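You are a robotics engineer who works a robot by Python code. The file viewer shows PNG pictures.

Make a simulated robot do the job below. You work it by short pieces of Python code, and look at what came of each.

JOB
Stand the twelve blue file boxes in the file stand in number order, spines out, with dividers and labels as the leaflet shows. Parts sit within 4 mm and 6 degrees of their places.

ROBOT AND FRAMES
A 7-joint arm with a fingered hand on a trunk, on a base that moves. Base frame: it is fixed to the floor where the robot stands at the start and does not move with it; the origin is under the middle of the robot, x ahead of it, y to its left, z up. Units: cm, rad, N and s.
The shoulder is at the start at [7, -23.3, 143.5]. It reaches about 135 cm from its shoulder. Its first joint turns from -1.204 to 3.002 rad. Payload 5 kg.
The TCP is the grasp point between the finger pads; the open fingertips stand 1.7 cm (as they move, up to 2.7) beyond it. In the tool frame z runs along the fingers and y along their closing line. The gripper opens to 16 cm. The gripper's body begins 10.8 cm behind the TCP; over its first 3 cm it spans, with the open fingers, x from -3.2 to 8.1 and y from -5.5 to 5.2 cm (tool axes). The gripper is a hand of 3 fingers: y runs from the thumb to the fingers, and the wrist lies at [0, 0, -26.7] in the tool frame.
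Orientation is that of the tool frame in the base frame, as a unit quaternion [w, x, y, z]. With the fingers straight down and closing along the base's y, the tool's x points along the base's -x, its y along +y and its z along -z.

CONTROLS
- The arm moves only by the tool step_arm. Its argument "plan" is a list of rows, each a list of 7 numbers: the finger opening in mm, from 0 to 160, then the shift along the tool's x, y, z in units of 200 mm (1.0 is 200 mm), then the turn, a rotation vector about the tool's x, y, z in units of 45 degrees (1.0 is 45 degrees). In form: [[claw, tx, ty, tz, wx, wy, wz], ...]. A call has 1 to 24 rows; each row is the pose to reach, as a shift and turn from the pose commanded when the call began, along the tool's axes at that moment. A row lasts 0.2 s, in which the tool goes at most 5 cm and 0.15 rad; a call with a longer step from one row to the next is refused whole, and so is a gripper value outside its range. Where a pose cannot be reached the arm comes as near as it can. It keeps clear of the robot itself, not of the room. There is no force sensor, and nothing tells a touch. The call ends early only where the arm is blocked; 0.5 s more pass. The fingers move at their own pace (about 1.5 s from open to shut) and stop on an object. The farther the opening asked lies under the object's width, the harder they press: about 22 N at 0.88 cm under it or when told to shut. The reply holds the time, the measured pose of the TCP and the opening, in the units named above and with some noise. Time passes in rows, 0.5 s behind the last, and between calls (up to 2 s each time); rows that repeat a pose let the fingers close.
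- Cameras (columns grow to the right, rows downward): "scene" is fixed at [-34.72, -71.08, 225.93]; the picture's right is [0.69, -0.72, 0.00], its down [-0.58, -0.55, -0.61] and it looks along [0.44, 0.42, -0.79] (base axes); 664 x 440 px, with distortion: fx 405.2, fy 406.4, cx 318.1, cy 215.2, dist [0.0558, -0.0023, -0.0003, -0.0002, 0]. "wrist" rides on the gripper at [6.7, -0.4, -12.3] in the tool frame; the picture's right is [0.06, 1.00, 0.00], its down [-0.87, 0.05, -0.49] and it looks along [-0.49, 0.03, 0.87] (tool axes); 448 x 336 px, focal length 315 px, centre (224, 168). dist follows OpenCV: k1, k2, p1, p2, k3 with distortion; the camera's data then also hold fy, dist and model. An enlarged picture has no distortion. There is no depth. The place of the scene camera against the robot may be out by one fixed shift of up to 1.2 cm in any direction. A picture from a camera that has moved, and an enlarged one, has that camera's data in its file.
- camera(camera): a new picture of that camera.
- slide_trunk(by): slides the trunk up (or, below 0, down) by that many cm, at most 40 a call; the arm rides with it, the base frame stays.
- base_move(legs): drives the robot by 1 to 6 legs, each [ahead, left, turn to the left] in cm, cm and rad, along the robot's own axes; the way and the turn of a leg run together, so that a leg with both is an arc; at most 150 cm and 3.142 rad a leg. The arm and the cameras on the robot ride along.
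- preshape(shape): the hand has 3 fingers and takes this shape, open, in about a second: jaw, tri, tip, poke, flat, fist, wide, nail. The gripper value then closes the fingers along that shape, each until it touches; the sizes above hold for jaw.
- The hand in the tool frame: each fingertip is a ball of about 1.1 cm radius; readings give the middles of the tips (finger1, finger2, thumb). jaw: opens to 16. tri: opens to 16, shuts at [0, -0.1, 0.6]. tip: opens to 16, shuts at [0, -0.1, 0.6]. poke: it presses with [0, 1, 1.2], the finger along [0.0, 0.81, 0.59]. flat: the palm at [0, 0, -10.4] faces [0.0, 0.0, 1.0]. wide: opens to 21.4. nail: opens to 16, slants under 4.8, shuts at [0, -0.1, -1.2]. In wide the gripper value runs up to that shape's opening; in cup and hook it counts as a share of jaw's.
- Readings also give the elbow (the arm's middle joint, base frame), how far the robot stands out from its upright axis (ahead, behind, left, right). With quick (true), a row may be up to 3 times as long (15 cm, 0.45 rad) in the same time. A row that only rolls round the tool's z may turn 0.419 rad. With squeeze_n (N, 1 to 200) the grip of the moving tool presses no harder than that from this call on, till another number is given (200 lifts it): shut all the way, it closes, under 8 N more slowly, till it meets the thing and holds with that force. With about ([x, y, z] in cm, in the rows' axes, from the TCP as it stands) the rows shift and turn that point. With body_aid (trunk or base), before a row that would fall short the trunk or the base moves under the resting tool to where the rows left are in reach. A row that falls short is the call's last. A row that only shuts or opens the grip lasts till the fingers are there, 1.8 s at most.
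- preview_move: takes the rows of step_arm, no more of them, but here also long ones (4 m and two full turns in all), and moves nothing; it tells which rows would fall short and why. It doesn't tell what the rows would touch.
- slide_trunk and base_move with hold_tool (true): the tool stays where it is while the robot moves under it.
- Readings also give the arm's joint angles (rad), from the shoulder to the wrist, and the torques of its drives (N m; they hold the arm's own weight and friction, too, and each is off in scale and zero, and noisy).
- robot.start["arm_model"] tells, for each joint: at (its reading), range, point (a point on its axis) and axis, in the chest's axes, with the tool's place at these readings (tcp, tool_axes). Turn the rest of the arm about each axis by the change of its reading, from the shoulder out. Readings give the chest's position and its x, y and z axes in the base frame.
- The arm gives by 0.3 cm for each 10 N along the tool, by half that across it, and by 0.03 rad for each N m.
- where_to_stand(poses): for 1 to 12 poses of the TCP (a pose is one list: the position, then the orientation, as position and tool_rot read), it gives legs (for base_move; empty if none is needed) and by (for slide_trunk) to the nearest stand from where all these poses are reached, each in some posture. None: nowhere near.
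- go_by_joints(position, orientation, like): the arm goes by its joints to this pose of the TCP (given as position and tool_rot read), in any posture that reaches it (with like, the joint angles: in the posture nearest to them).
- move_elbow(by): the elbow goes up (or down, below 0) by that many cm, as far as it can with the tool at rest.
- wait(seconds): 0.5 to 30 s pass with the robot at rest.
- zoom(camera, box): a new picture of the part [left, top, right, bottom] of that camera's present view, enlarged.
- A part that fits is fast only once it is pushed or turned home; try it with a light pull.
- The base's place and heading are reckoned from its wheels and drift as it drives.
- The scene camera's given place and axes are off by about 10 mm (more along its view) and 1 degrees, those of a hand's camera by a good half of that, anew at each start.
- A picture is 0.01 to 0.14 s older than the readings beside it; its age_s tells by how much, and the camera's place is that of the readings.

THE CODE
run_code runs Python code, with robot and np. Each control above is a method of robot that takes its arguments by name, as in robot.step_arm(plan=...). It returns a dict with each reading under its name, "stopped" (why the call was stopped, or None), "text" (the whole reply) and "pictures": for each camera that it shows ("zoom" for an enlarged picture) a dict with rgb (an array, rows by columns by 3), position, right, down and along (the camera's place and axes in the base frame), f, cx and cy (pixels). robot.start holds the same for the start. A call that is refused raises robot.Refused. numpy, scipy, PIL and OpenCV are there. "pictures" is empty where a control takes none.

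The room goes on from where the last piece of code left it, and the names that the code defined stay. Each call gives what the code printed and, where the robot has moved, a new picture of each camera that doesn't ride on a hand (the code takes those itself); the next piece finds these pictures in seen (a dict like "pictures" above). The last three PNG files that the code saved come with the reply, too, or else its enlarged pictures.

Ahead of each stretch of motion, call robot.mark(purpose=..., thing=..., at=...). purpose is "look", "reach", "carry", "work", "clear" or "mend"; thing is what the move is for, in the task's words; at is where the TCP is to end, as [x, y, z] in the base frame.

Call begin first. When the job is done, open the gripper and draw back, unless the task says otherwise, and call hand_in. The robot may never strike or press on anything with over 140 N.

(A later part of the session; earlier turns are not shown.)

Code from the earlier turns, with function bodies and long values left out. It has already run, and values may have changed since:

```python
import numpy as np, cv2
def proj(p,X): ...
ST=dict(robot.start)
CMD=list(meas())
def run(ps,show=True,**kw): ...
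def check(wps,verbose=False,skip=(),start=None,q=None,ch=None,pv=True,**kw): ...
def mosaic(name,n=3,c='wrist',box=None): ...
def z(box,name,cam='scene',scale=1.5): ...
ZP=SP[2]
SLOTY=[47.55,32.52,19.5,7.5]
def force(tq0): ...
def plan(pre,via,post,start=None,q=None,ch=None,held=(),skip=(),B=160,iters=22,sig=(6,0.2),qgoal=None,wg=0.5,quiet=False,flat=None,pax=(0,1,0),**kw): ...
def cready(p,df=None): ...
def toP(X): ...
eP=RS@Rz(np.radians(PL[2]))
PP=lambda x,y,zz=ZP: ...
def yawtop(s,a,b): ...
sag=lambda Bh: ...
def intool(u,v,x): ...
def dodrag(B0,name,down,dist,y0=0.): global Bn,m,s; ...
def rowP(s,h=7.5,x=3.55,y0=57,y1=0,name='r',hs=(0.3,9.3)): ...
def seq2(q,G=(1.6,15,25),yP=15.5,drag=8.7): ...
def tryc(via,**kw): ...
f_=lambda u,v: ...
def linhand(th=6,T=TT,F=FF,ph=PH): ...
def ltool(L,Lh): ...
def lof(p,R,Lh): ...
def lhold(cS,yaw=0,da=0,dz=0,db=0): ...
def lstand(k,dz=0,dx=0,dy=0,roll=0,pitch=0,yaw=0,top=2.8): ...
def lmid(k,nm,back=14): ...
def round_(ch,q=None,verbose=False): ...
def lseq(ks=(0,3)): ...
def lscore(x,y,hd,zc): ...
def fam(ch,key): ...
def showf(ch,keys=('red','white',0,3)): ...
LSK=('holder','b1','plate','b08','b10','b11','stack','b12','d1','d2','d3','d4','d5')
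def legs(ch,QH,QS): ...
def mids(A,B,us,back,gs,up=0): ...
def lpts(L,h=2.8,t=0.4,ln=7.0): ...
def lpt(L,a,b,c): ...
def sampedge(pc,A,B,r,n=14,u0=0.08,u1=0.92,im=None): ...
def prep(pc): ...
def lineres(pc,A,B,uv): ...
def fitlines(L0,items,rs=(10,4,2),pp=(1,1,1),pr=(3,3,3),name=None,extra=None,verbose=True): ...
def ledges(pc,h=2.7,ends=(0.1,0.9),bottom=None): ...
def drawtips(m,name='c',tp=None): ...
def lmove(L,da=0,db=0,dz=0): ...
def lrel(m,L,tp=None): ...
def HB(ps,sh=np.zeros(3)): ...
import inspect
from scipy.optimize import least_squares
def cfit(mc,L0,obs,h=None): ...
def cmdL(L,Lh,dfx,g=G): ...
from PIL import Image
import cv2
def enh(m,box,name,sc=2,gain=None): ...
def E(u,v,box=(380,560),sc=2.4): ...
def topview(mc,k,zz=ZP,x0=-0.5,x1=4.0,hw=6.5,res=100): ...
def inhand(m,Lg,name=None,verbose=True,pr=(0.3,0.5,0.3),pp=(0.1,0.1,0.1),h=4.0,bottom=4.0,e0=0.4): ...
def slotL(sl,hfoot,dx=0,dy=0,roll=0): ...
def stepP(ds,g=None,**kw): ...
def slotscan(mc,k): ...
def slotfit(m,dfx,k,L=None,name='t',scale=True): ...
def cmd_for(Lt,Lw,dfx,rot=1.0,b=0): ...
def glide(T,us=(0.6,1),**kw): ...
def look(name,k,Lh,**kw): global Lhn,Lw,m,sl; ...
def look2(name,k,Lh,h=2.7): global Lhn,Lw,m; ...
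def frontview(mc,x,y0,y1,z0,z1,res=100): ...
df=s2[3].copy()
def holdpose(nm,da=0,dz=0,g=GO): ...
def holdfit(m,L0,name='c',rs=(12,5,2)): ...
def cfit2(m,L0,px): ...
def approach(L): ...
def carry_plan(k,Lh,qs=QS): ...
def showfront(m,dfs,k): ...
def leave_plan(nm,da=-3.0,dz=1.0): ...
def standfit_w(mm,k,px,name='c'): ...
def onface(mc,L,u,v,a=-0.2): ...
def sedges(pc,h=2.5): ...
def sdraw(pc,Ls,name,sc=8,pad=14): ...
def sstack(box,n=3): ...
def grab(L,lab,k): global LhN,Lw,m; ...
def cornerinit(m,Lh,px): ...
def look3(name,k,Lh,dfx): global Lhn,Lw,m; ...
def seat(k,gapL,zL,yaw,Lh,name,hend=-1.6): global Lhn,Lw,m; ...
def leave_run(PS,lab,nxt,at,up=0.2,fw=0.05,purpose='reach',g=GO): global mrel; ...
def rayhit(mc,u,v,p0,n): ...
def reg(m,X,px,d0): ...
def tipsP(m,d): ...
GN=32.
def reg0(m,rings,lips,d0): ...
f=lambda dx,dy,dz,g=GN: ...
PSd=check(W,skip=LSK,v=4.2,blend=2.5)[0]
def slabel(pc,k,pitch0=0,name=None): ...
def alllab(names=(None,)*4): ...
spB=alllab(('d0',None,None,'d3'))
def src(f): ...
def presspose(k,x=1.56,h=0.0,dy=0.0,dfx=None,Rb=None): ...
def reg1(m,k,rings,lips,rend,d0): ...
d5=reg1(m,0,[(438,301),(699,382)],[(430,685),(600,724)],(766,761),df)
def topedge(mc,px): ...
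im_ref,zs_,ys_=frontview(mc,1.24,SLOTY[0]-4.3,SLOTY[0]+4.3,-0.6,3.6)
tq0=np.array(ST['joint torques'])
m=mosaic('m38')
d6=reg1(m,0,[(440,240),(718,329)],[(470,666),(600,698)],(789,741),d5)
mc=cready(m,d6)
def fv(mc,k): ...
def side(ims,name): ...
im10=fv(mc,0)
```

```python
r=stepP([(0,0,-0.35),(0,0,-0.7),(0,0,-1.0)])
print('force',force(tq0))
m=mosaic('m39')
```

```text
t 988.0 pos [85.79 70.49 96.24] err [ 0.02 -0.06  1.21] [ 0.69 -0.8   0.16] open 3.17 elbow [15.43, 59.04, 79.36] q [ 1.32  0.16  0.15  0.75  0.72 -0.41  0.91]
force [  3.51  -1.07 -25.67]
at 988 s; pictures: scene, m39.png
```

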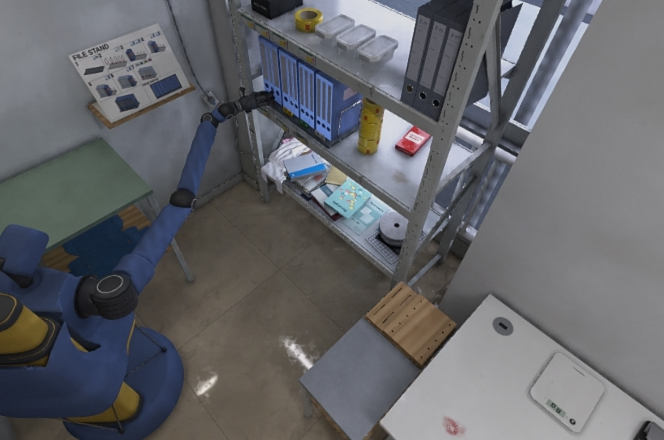

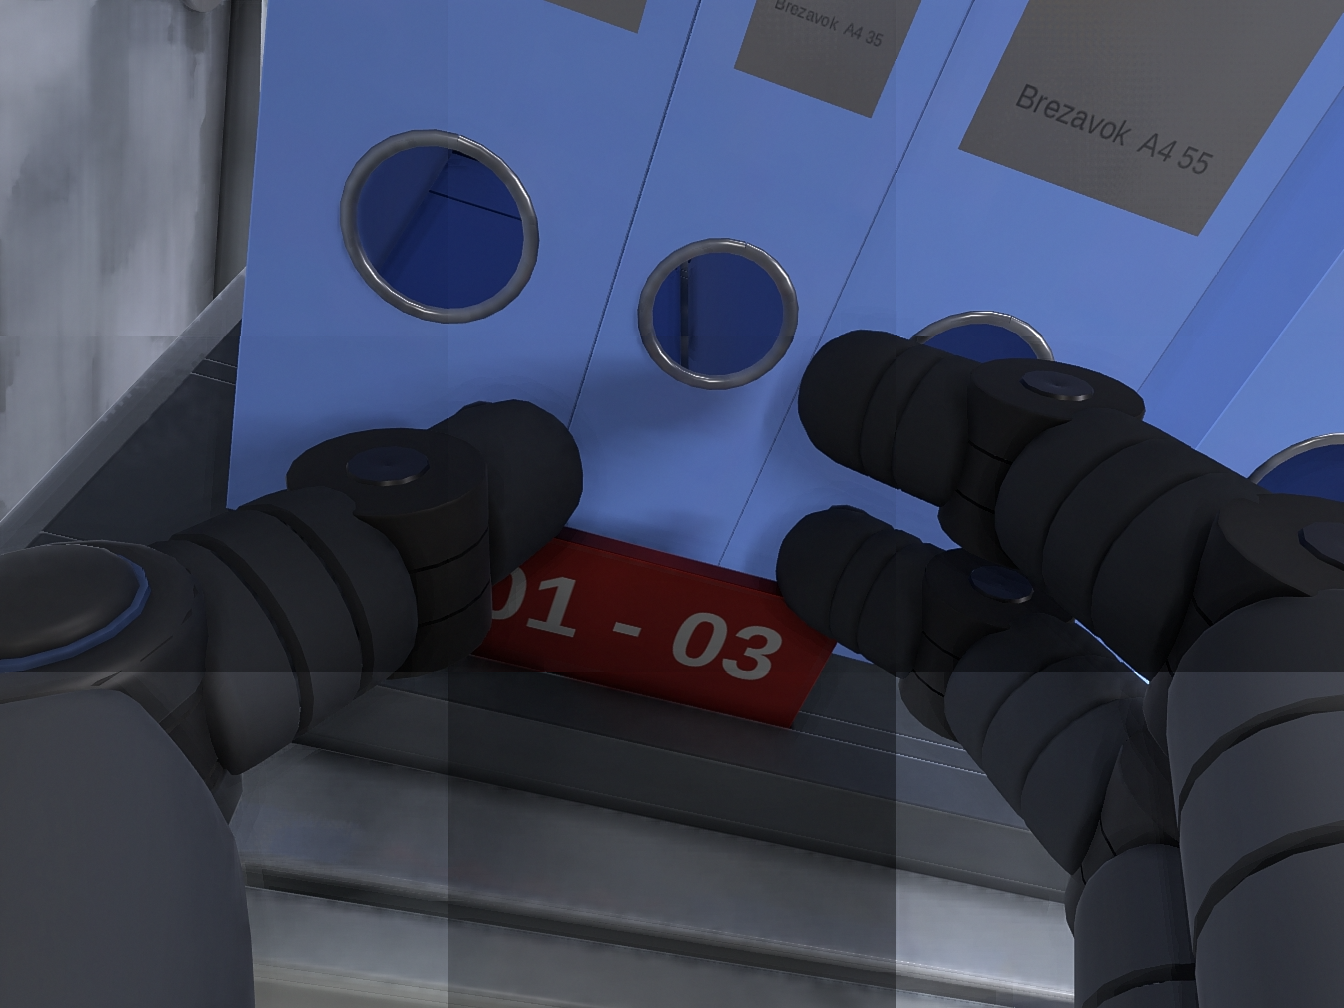

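```python
d7=reg1(m,0,[(439,226),(718,314)],[(480,657),(600,685)],(793,728),d6)
tp=tipsP(m,d7); mc=cready(m,d7)
topedge(mc,[(570,527),(719,565),(776,581)])
im25=fv(mc,0); side([im_ref,im10,im25],'f')
```

```text
reg [0.08 0.08 0.08] [-0.01  0.01 -0.03 -0.02  0.05  0.  ]
tips upper [ 1.73 45.3   6.45] lower [ 1.6  44.57  3.58] thumb [ 1.5  50.22  3.75]
top back edge [ 1.67 49.03  2.82]
top back edge [ 1.72 46.47  2.82]
top back edge [ 1.7  45.44  2.82]
at 988 s; pictures: f.png
```

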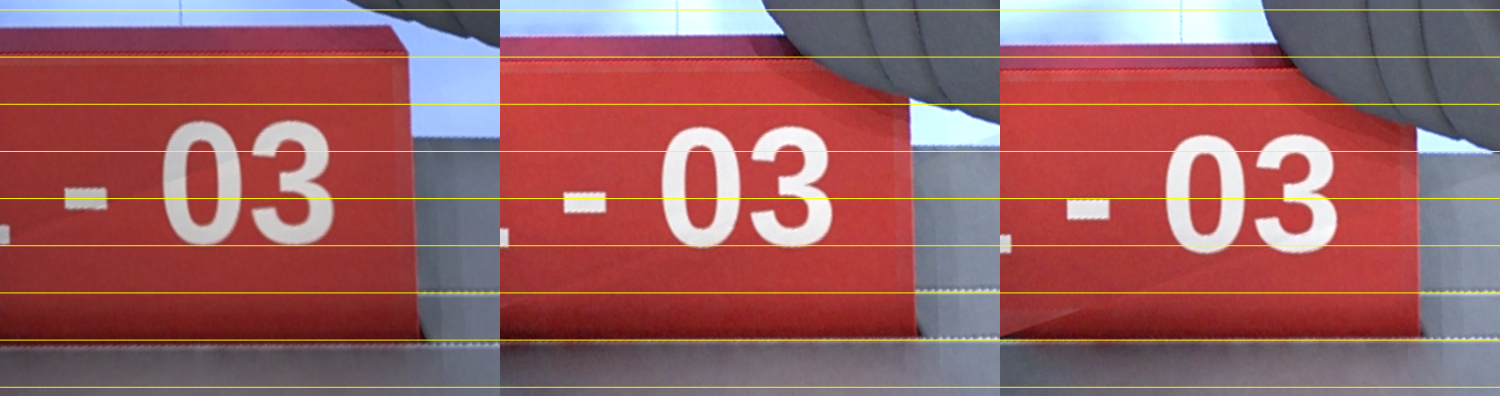

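```python
robot.mark(purpose='clear',thing='label 01-03',at=[float(v) for v in CMD[0]+eP@np.array([-0.54,0.15,3.1])])
r=stepP([(0,0,0.7),(0,0,1.5),(0,0,2.3),(-0.54,0.15,3.1)])
m=mosaic('m40')
```

```text
t 989.6 pos [85.44 70.66 97.94] err [ 0.19 -0.1  -0.19] [ 0.    0.2  -0.01] open 3.22 elbow [15.8, 59.31, 80.14] q [ 1.35  0.17  0.11  0.75  0.74 -0.45  0.89]
at 990 s; pictures: scene, m40.png
```

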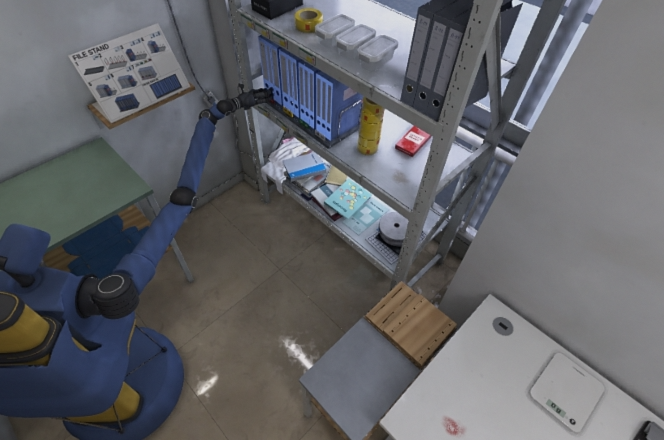

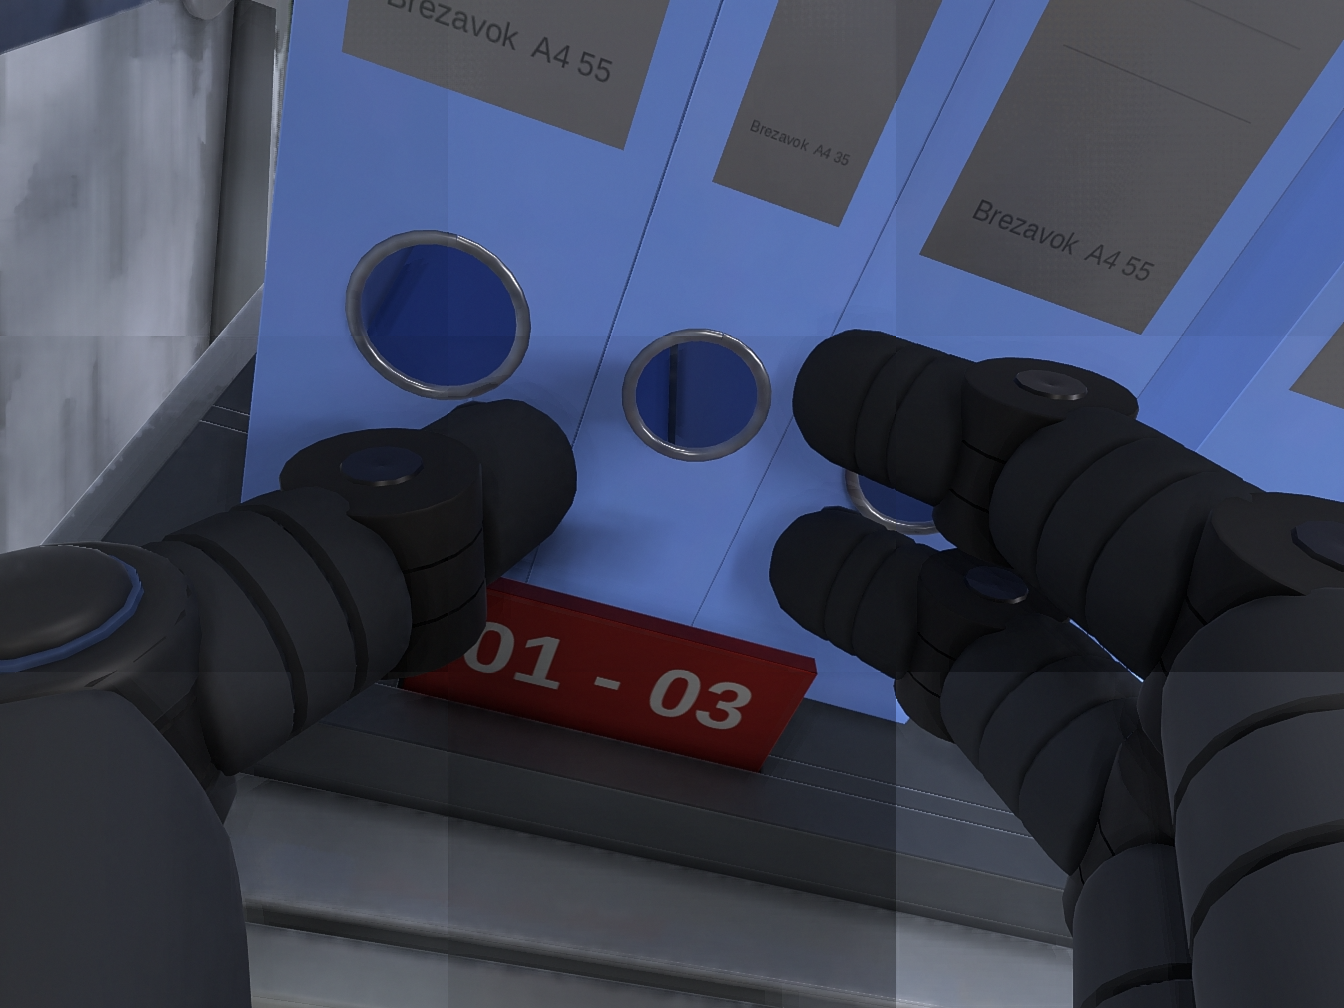

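```python
d8=reg1(m,0,[(438,314),(696,395)],[(430,694),(600,733)],(762,771),d5)
tp=tipsP(m,d8); mc=cready(m,d8)
topedge(mc,[(505,579),(692,626),(814,659)])
im0=fv(mc,0); side([im_ref,im25,im0],'f')
sp=cready(sstack([258,86,342,142],4)); Image.fromarray(sp['rgb']).resize((1328,882),Image.BICUBIC).save('zB.png')
```

```text
reg [-0.14 -0.06  0.06] [-0.01  0.01 -0.04  0.01  0.03 -0.  ]
tips upper [ 1.32 45.97  8.13] lower [ 0.96 45.23  5.24] thumb [ 1.05 50.45  5.28]
top back edge [ 1.58 49.95  2.82]
top back edge [ 1.66 46.51  2.82]
top back edge [ 1.65 44.11  2.82]
at 990 s; pictures: f.png, zB.png
```

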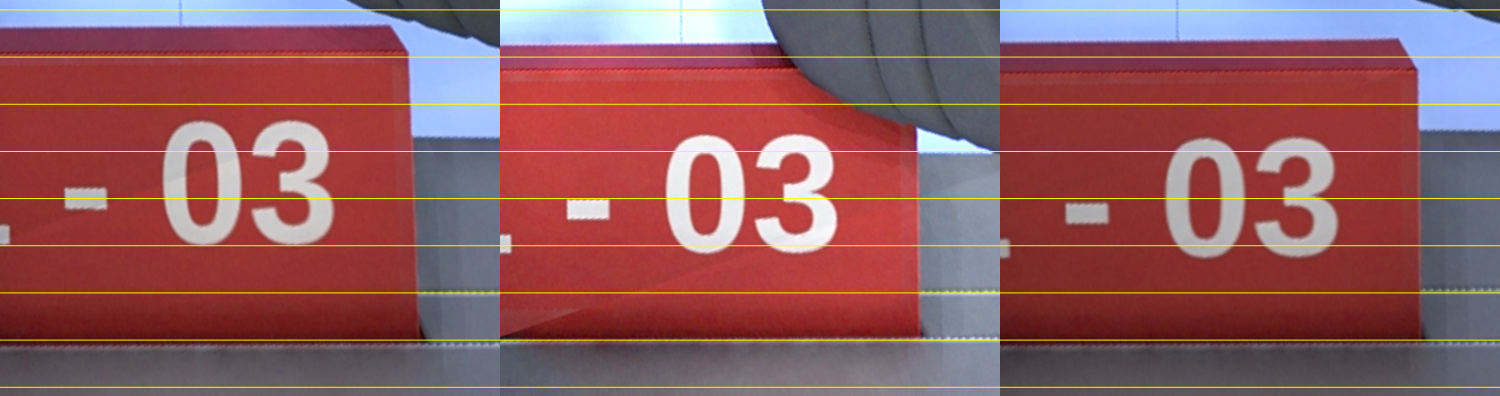

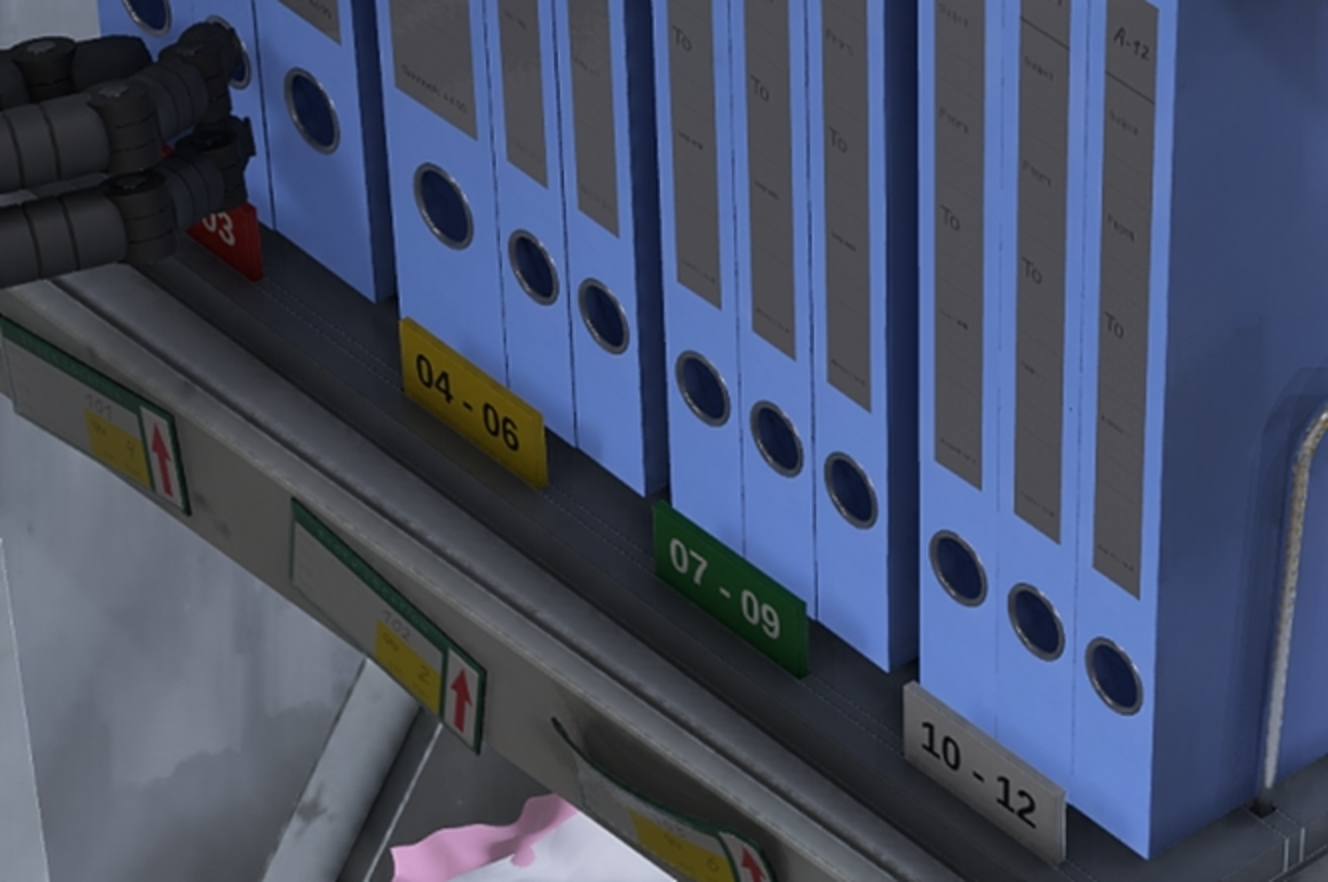

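```python
sp=cready(sstack([258,86,342,142],6))
for k in (1,2,3): slabel(sp,k,0)
c=proj(sp,PP(1.5,SLOTY[0]-2.3,ZP+1.2)).ravel().round().astype(int)
ims=[]
for q in (spB,sp):
    im=q['rgb'][c[1]-30:c[1]+30,c[0]-30:c[0]+30].astype(float); im=(np.clip(im/170,0,1)**0.7*255).astype(np.uint8)
    im=cv2.resize(im,None,fx=12,fy=12,interpolation=cv2.INTER_CUBIC)
    for t in range(0,720,60): cv2.line(im,(t,0),(t,720),(0,255,255),1); cv2.line(im,(0,t),(720,t),(0,255,255),1)
    ims.append(im)
Image.fromarray(np.hstack(ims)).save('cmp.png')
X0=np.array(PP(1.3,SLOTY[0]-2.3,ZP+1.4))
for nm,v in (('x',eP[:,0]),('y',eP[:,1]),('z',eP[:,2])): print(nm,((proj(sp,X0+0.1*v)-proj(sp,X0))*12).round(1))
```

```text
yellow dx 0.00 dy -0.13 proud 2.83 pitch 0.3 roll 0.6 rms 0.31 n 56
green dx 0.09 dy 0.04 proud 2.81 pitch -0.4 roll 0.1 rms 0.40 n 55
white dx 0.06 dy -0.09 proud 2.89 pitch -1.1 roll 0.2 rms 0.14 n 56
x [[14.  -7.2]]
y [[-11.  -8.]]
z [[ -1.6 -14.9]]
at 990 s; pictures: cmp.png
```

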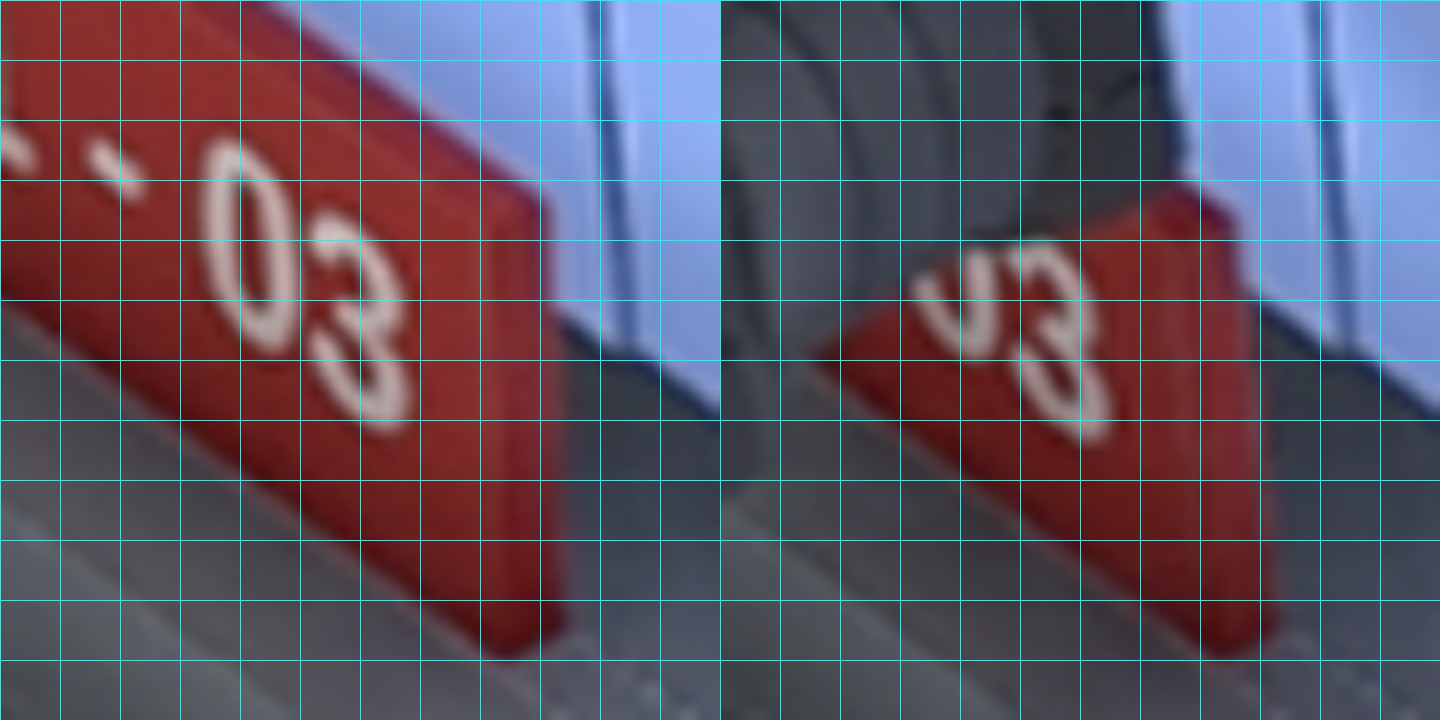

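```python
p0,R0=CMD[0].copy(),CMD[1].copy()
endp=(PSd[-1][0]+eP@np.array([0,-2,0.]),PSd[-1][1],130.)
W=plan([(p0+eP@np.array([-2.0,-0.5,1.2]),R0,GN)],mids((p0,R0,GN),endp,(0.5,),0,(70.,),up=2),[endp],skip=LSK,cl=5.5,sc=10,sig=(2,0.15),iters=22,mg=0.3)[0]
PSe,_,okk=check(W,skip=LSK,v=4.2,blend=2.5)
print(np.array([list(toP(p[0]))+[p[2]] for p in PSe]).round(1),okk)
```

```text
cost 0.7 margin 0.46 self 11.5 clr 5.6 err 0.0 qend [ 0.92  0.2   0.11  1.91  1.   -0.82  0.48]
  via [-12.  38. 103.] az -3 dn -0 y_z 0.23
rows 11 min self 11.5 margin 0.46 err 0.000 clr 6 green 5 qend [ 0.92  0.2   0.12  1.91  1.   -0.82  0.48]
every row is in reach
[[ -0.2  48.   98.7  32. ]
 [ -2.6  46.5  99.7  36.4]
 [ -5.7  43.9 100.6  46.7]
 [ -8.8  41.2 101.6  57.1]
 [-11.9  38.6 102.5  67.4]
 [-15.   35.9 103.4  79.5]
 [-18.1  33.2 104.2  92.1]
 [-21.2  30.6 105.1 104.8]
 [-24.3  27.9 106.  117.4]
 [-26.6  25.9 106.6 126.9]
 [-27.4  25.2 106.8 130. ]] True
at 990 s; pictures: scene
```

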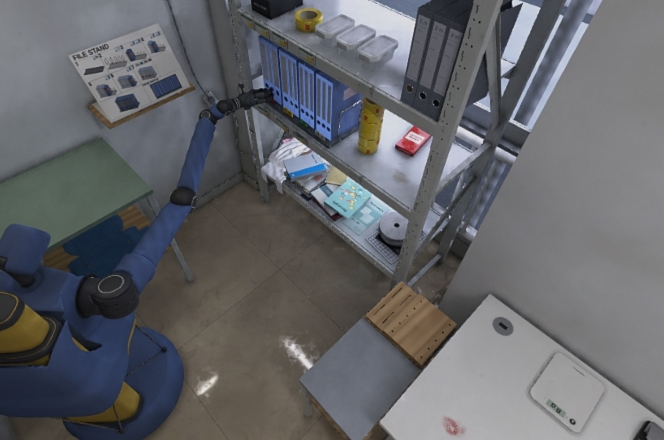

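```python
robot.mark(purpose='clear',thing='file stand',at=[float(v) for v in PSe[-1][0]])
r=run(PSe)
sp=cready(sstack([258,86,342,142],6))
for k in range(4): slabel(sp,k,0)
m=mosaic('m41')
s=z([250,30,380,150],'zA',scale=2)
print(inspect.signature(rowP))
try: print(rowP(s,0,57))
except Exception as e: print('ERR',e)
```

```text
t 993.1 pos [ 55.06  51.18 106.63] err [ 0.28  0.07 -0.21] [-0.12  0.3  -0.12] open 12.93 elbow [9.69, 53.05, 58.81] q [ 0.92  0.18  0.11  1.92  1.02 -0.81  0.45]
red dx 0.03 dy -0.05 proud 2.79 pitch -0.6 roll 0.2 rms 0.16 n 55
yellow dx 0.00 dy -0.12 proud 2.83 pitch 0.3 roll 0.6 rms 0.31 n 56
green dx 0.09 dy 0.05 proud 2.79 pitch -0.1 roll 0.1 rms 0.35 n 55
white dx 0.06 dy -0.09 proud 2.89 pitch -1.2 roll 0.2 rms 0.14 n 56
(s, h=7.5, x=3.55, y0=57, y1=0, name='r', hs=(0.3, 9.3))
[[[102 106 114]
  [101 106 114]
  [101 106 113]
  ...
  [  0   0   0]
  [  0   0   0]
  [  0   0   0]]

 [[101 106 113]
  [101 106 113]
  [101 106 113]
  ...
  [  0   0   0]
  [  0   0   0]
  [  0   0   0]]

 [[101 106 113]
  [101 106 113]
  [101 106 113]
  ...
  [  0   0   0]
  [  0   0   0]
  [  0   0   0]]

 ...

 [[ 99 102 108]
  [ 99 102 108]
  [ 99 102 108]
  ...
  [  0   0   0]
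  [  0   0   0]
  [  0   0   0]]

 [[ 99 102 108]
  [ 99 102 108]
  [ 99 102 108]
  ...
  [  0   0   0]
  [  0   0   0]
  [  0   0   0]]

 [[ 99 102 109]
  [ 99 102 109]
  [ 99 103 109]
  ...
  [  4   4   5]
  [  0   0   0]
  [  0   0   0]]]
at 993 s; pictures: scene, m41.png, zA.png
```

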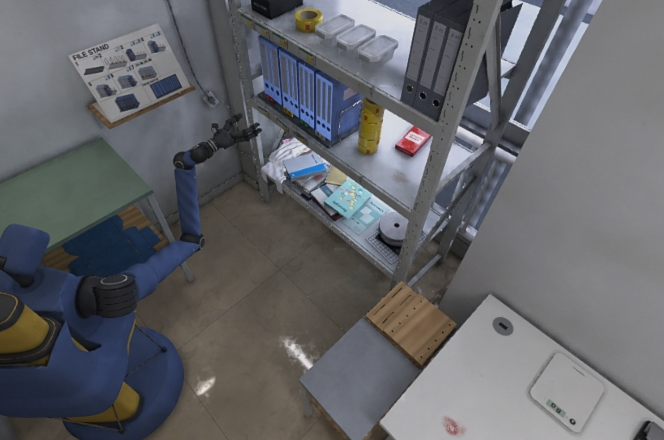

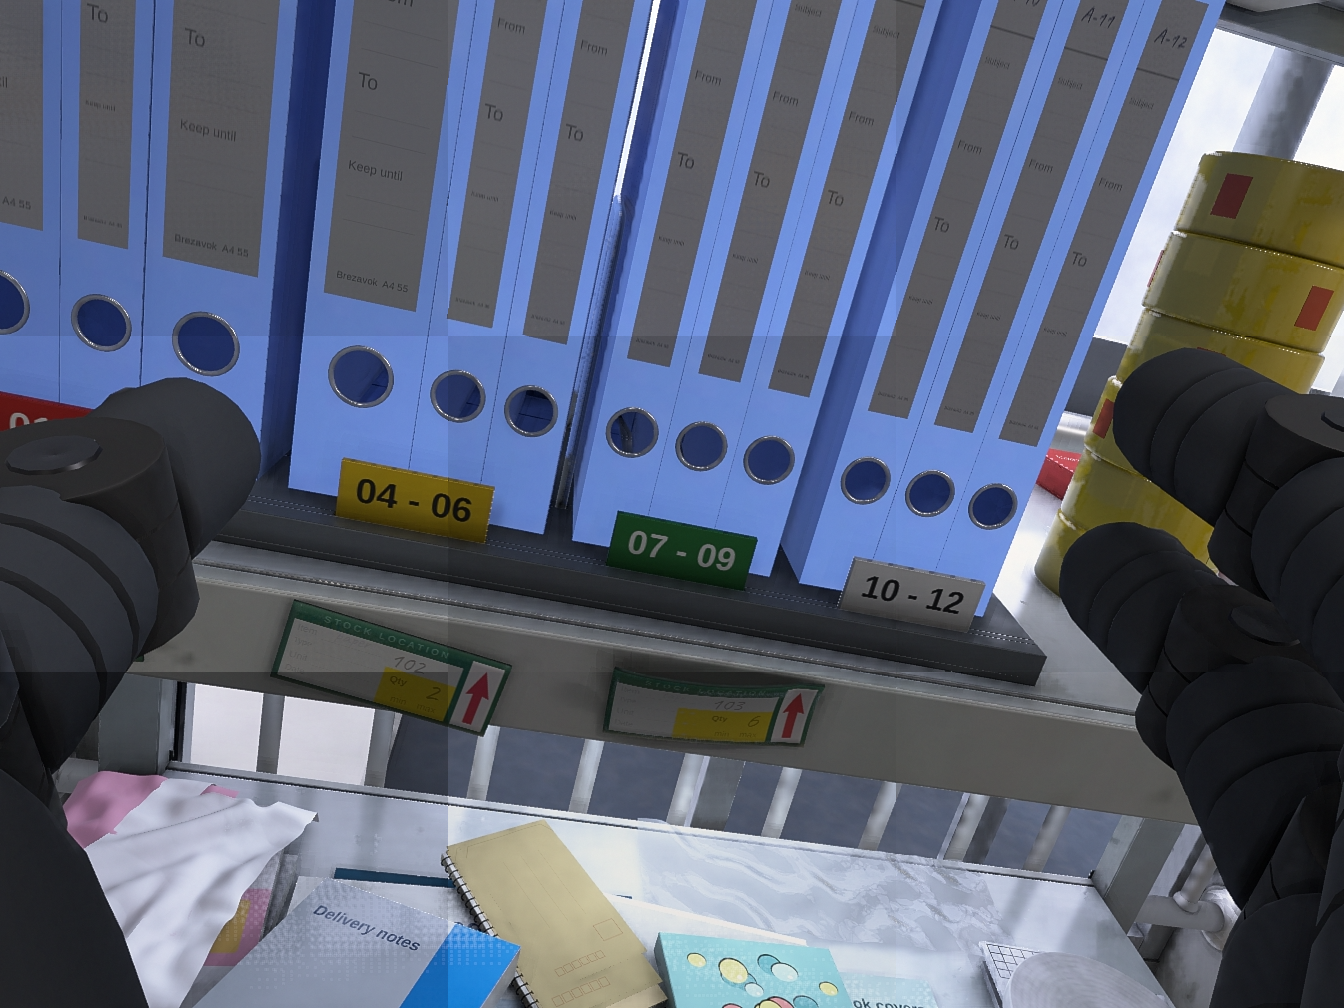

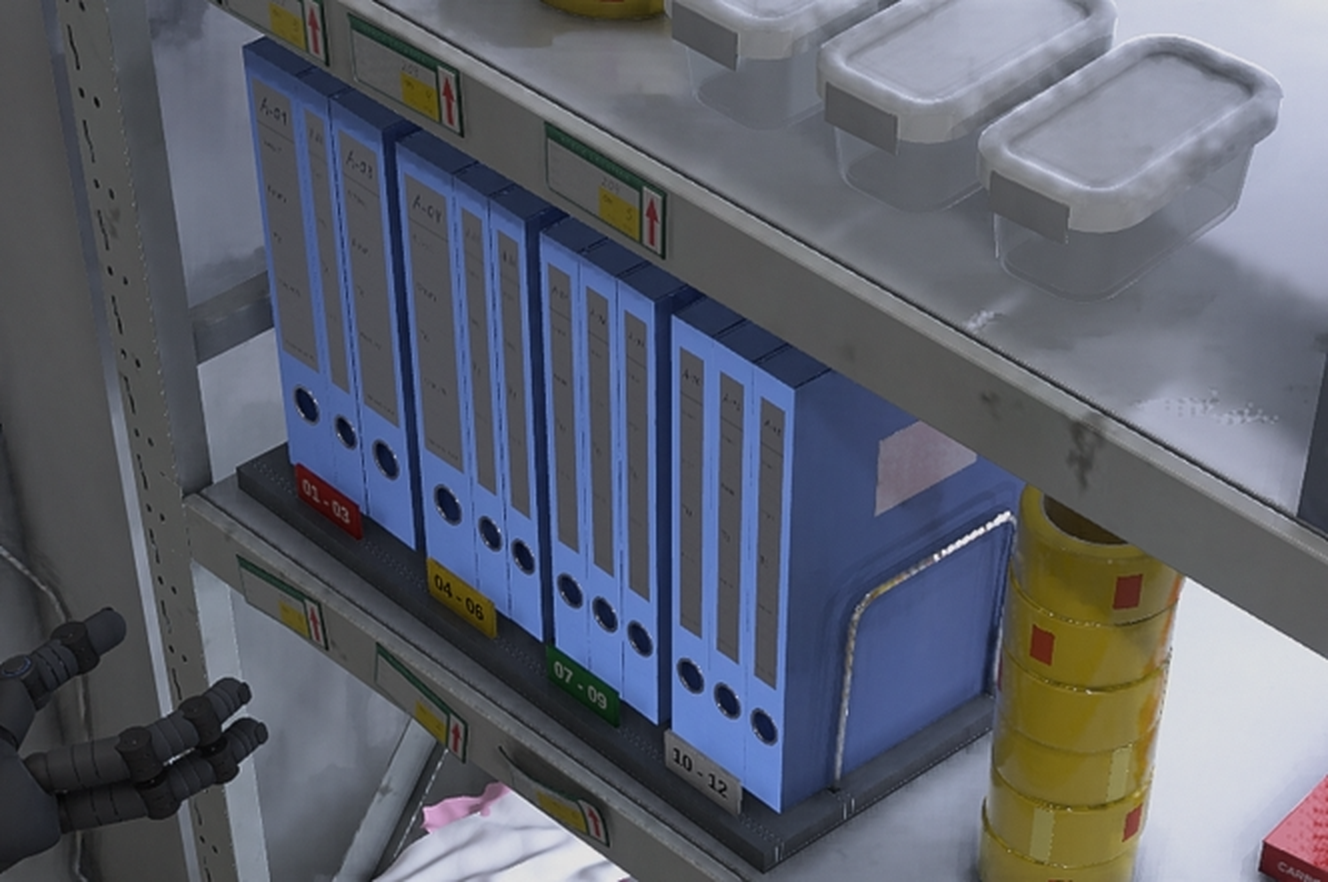

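```python
s=z([250,50,370,150],'zA',scale=2)
a=rowP(s,name='r')
Image.fromarray(np.asarray(a).astype(np.uint8)).save('r1.png')
t=sstack([254,34,346,95],6); Image.fromarray(t['rgb']).resize((1494,992),Image.LANCZOS).save('top.png')
st0=robot.start['pictures']['scene']['rgb']; now=robot.camera(camera='scene')['pictures']['scene']['rgb']
Image.fromarray(np.vstack([st0,now])).resize((996,1320),Image.BICUBIC).save('both.png')
```

```text
at 993 s; pictures: r1.png, top.png, both.png
```

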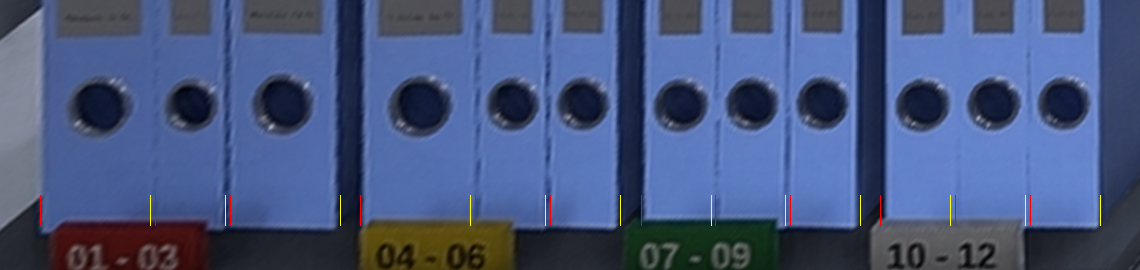

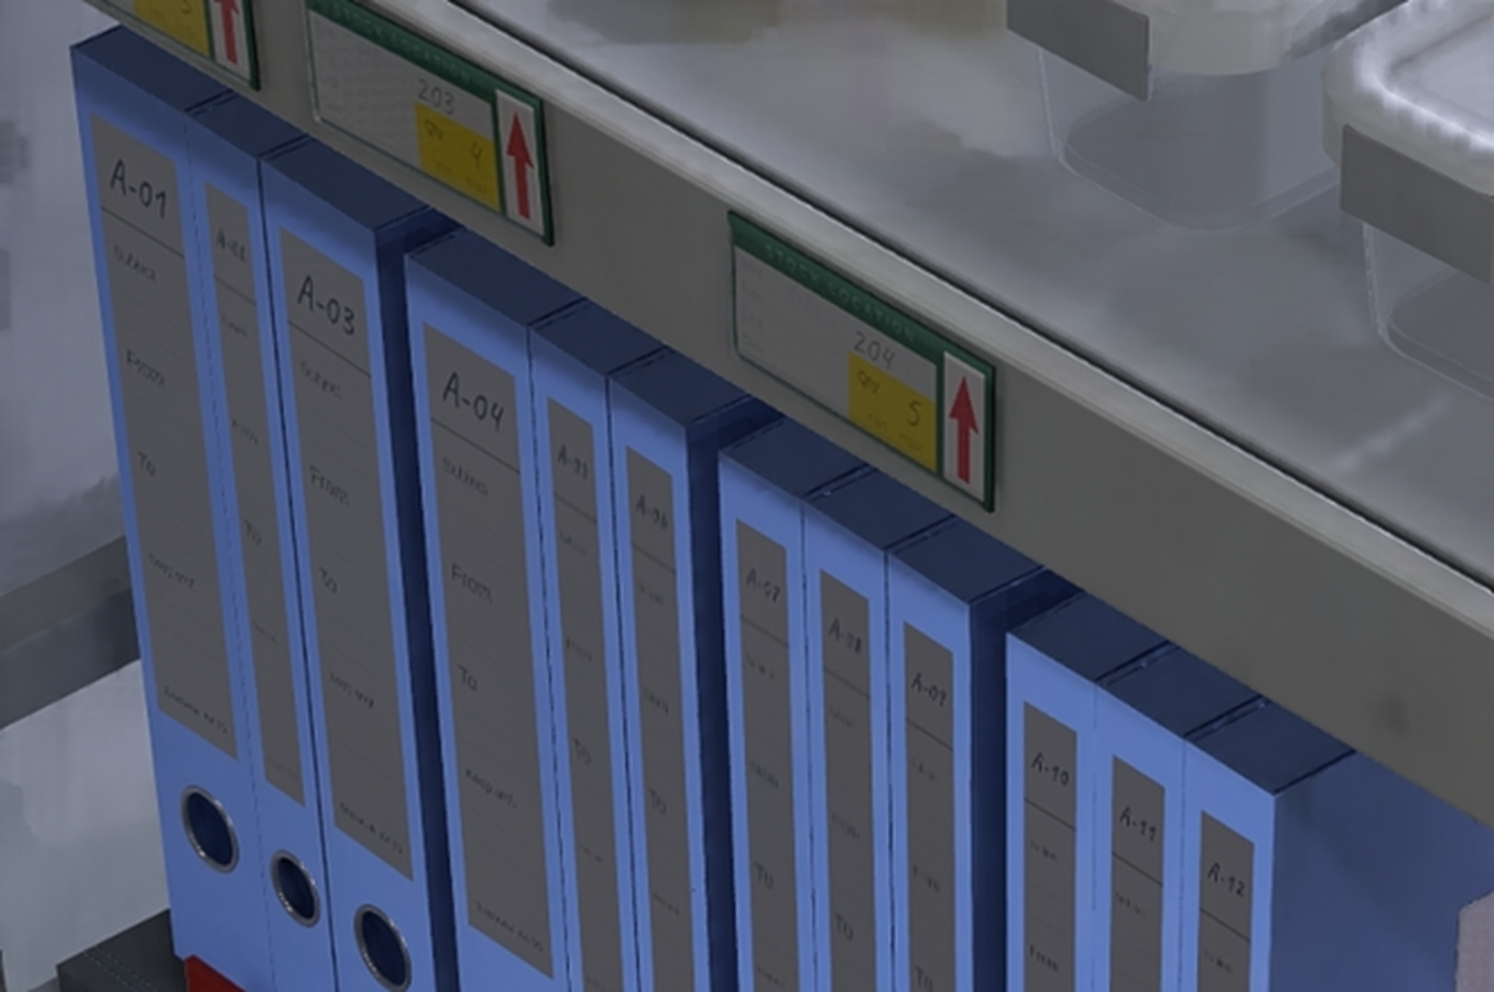

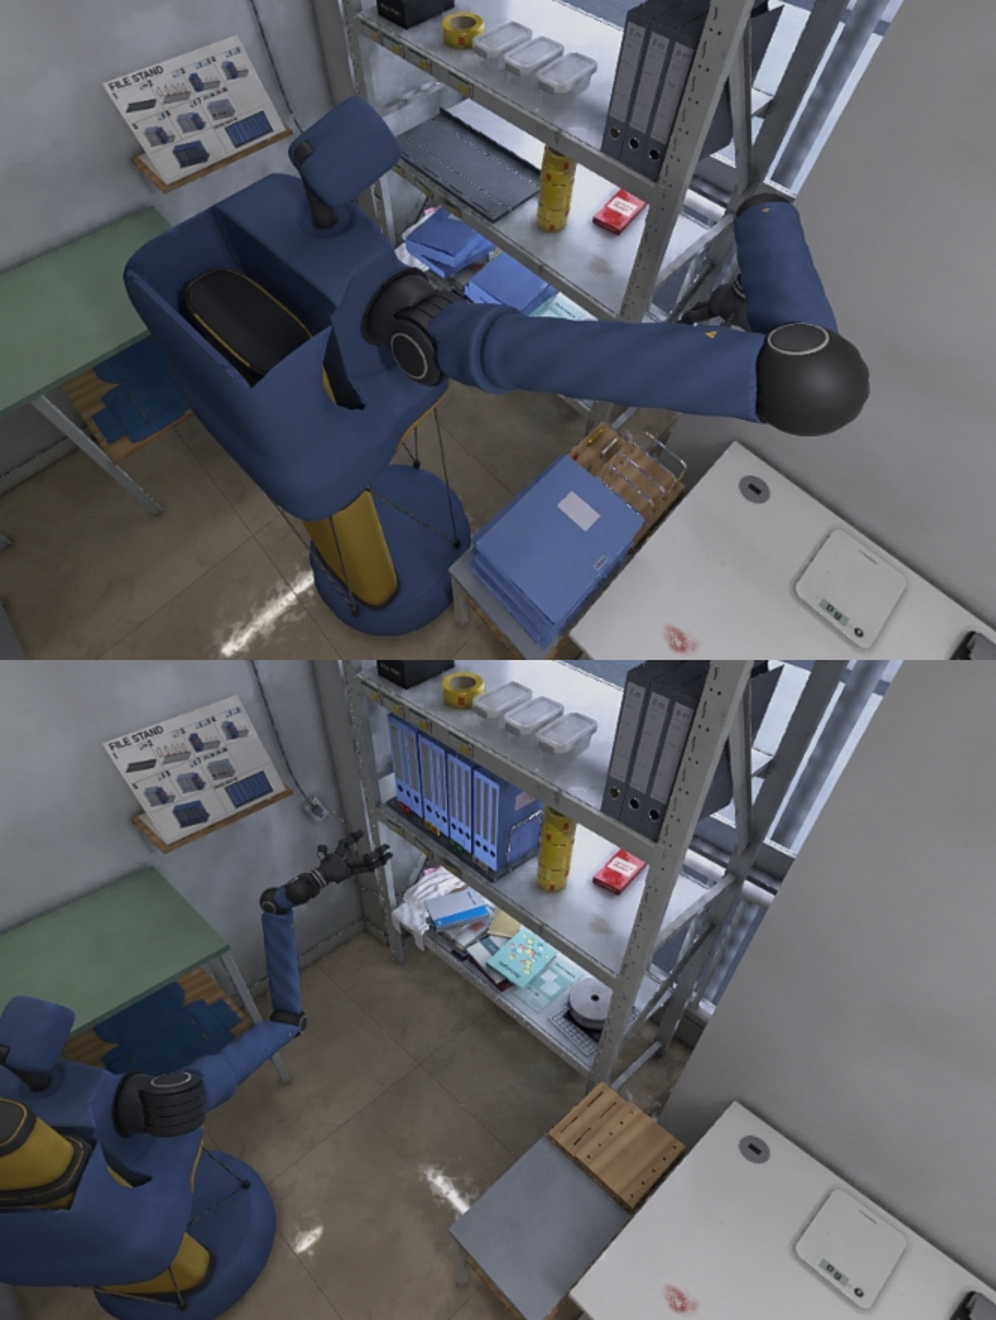

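Request:
hand_in()

```text
Handed in.
```

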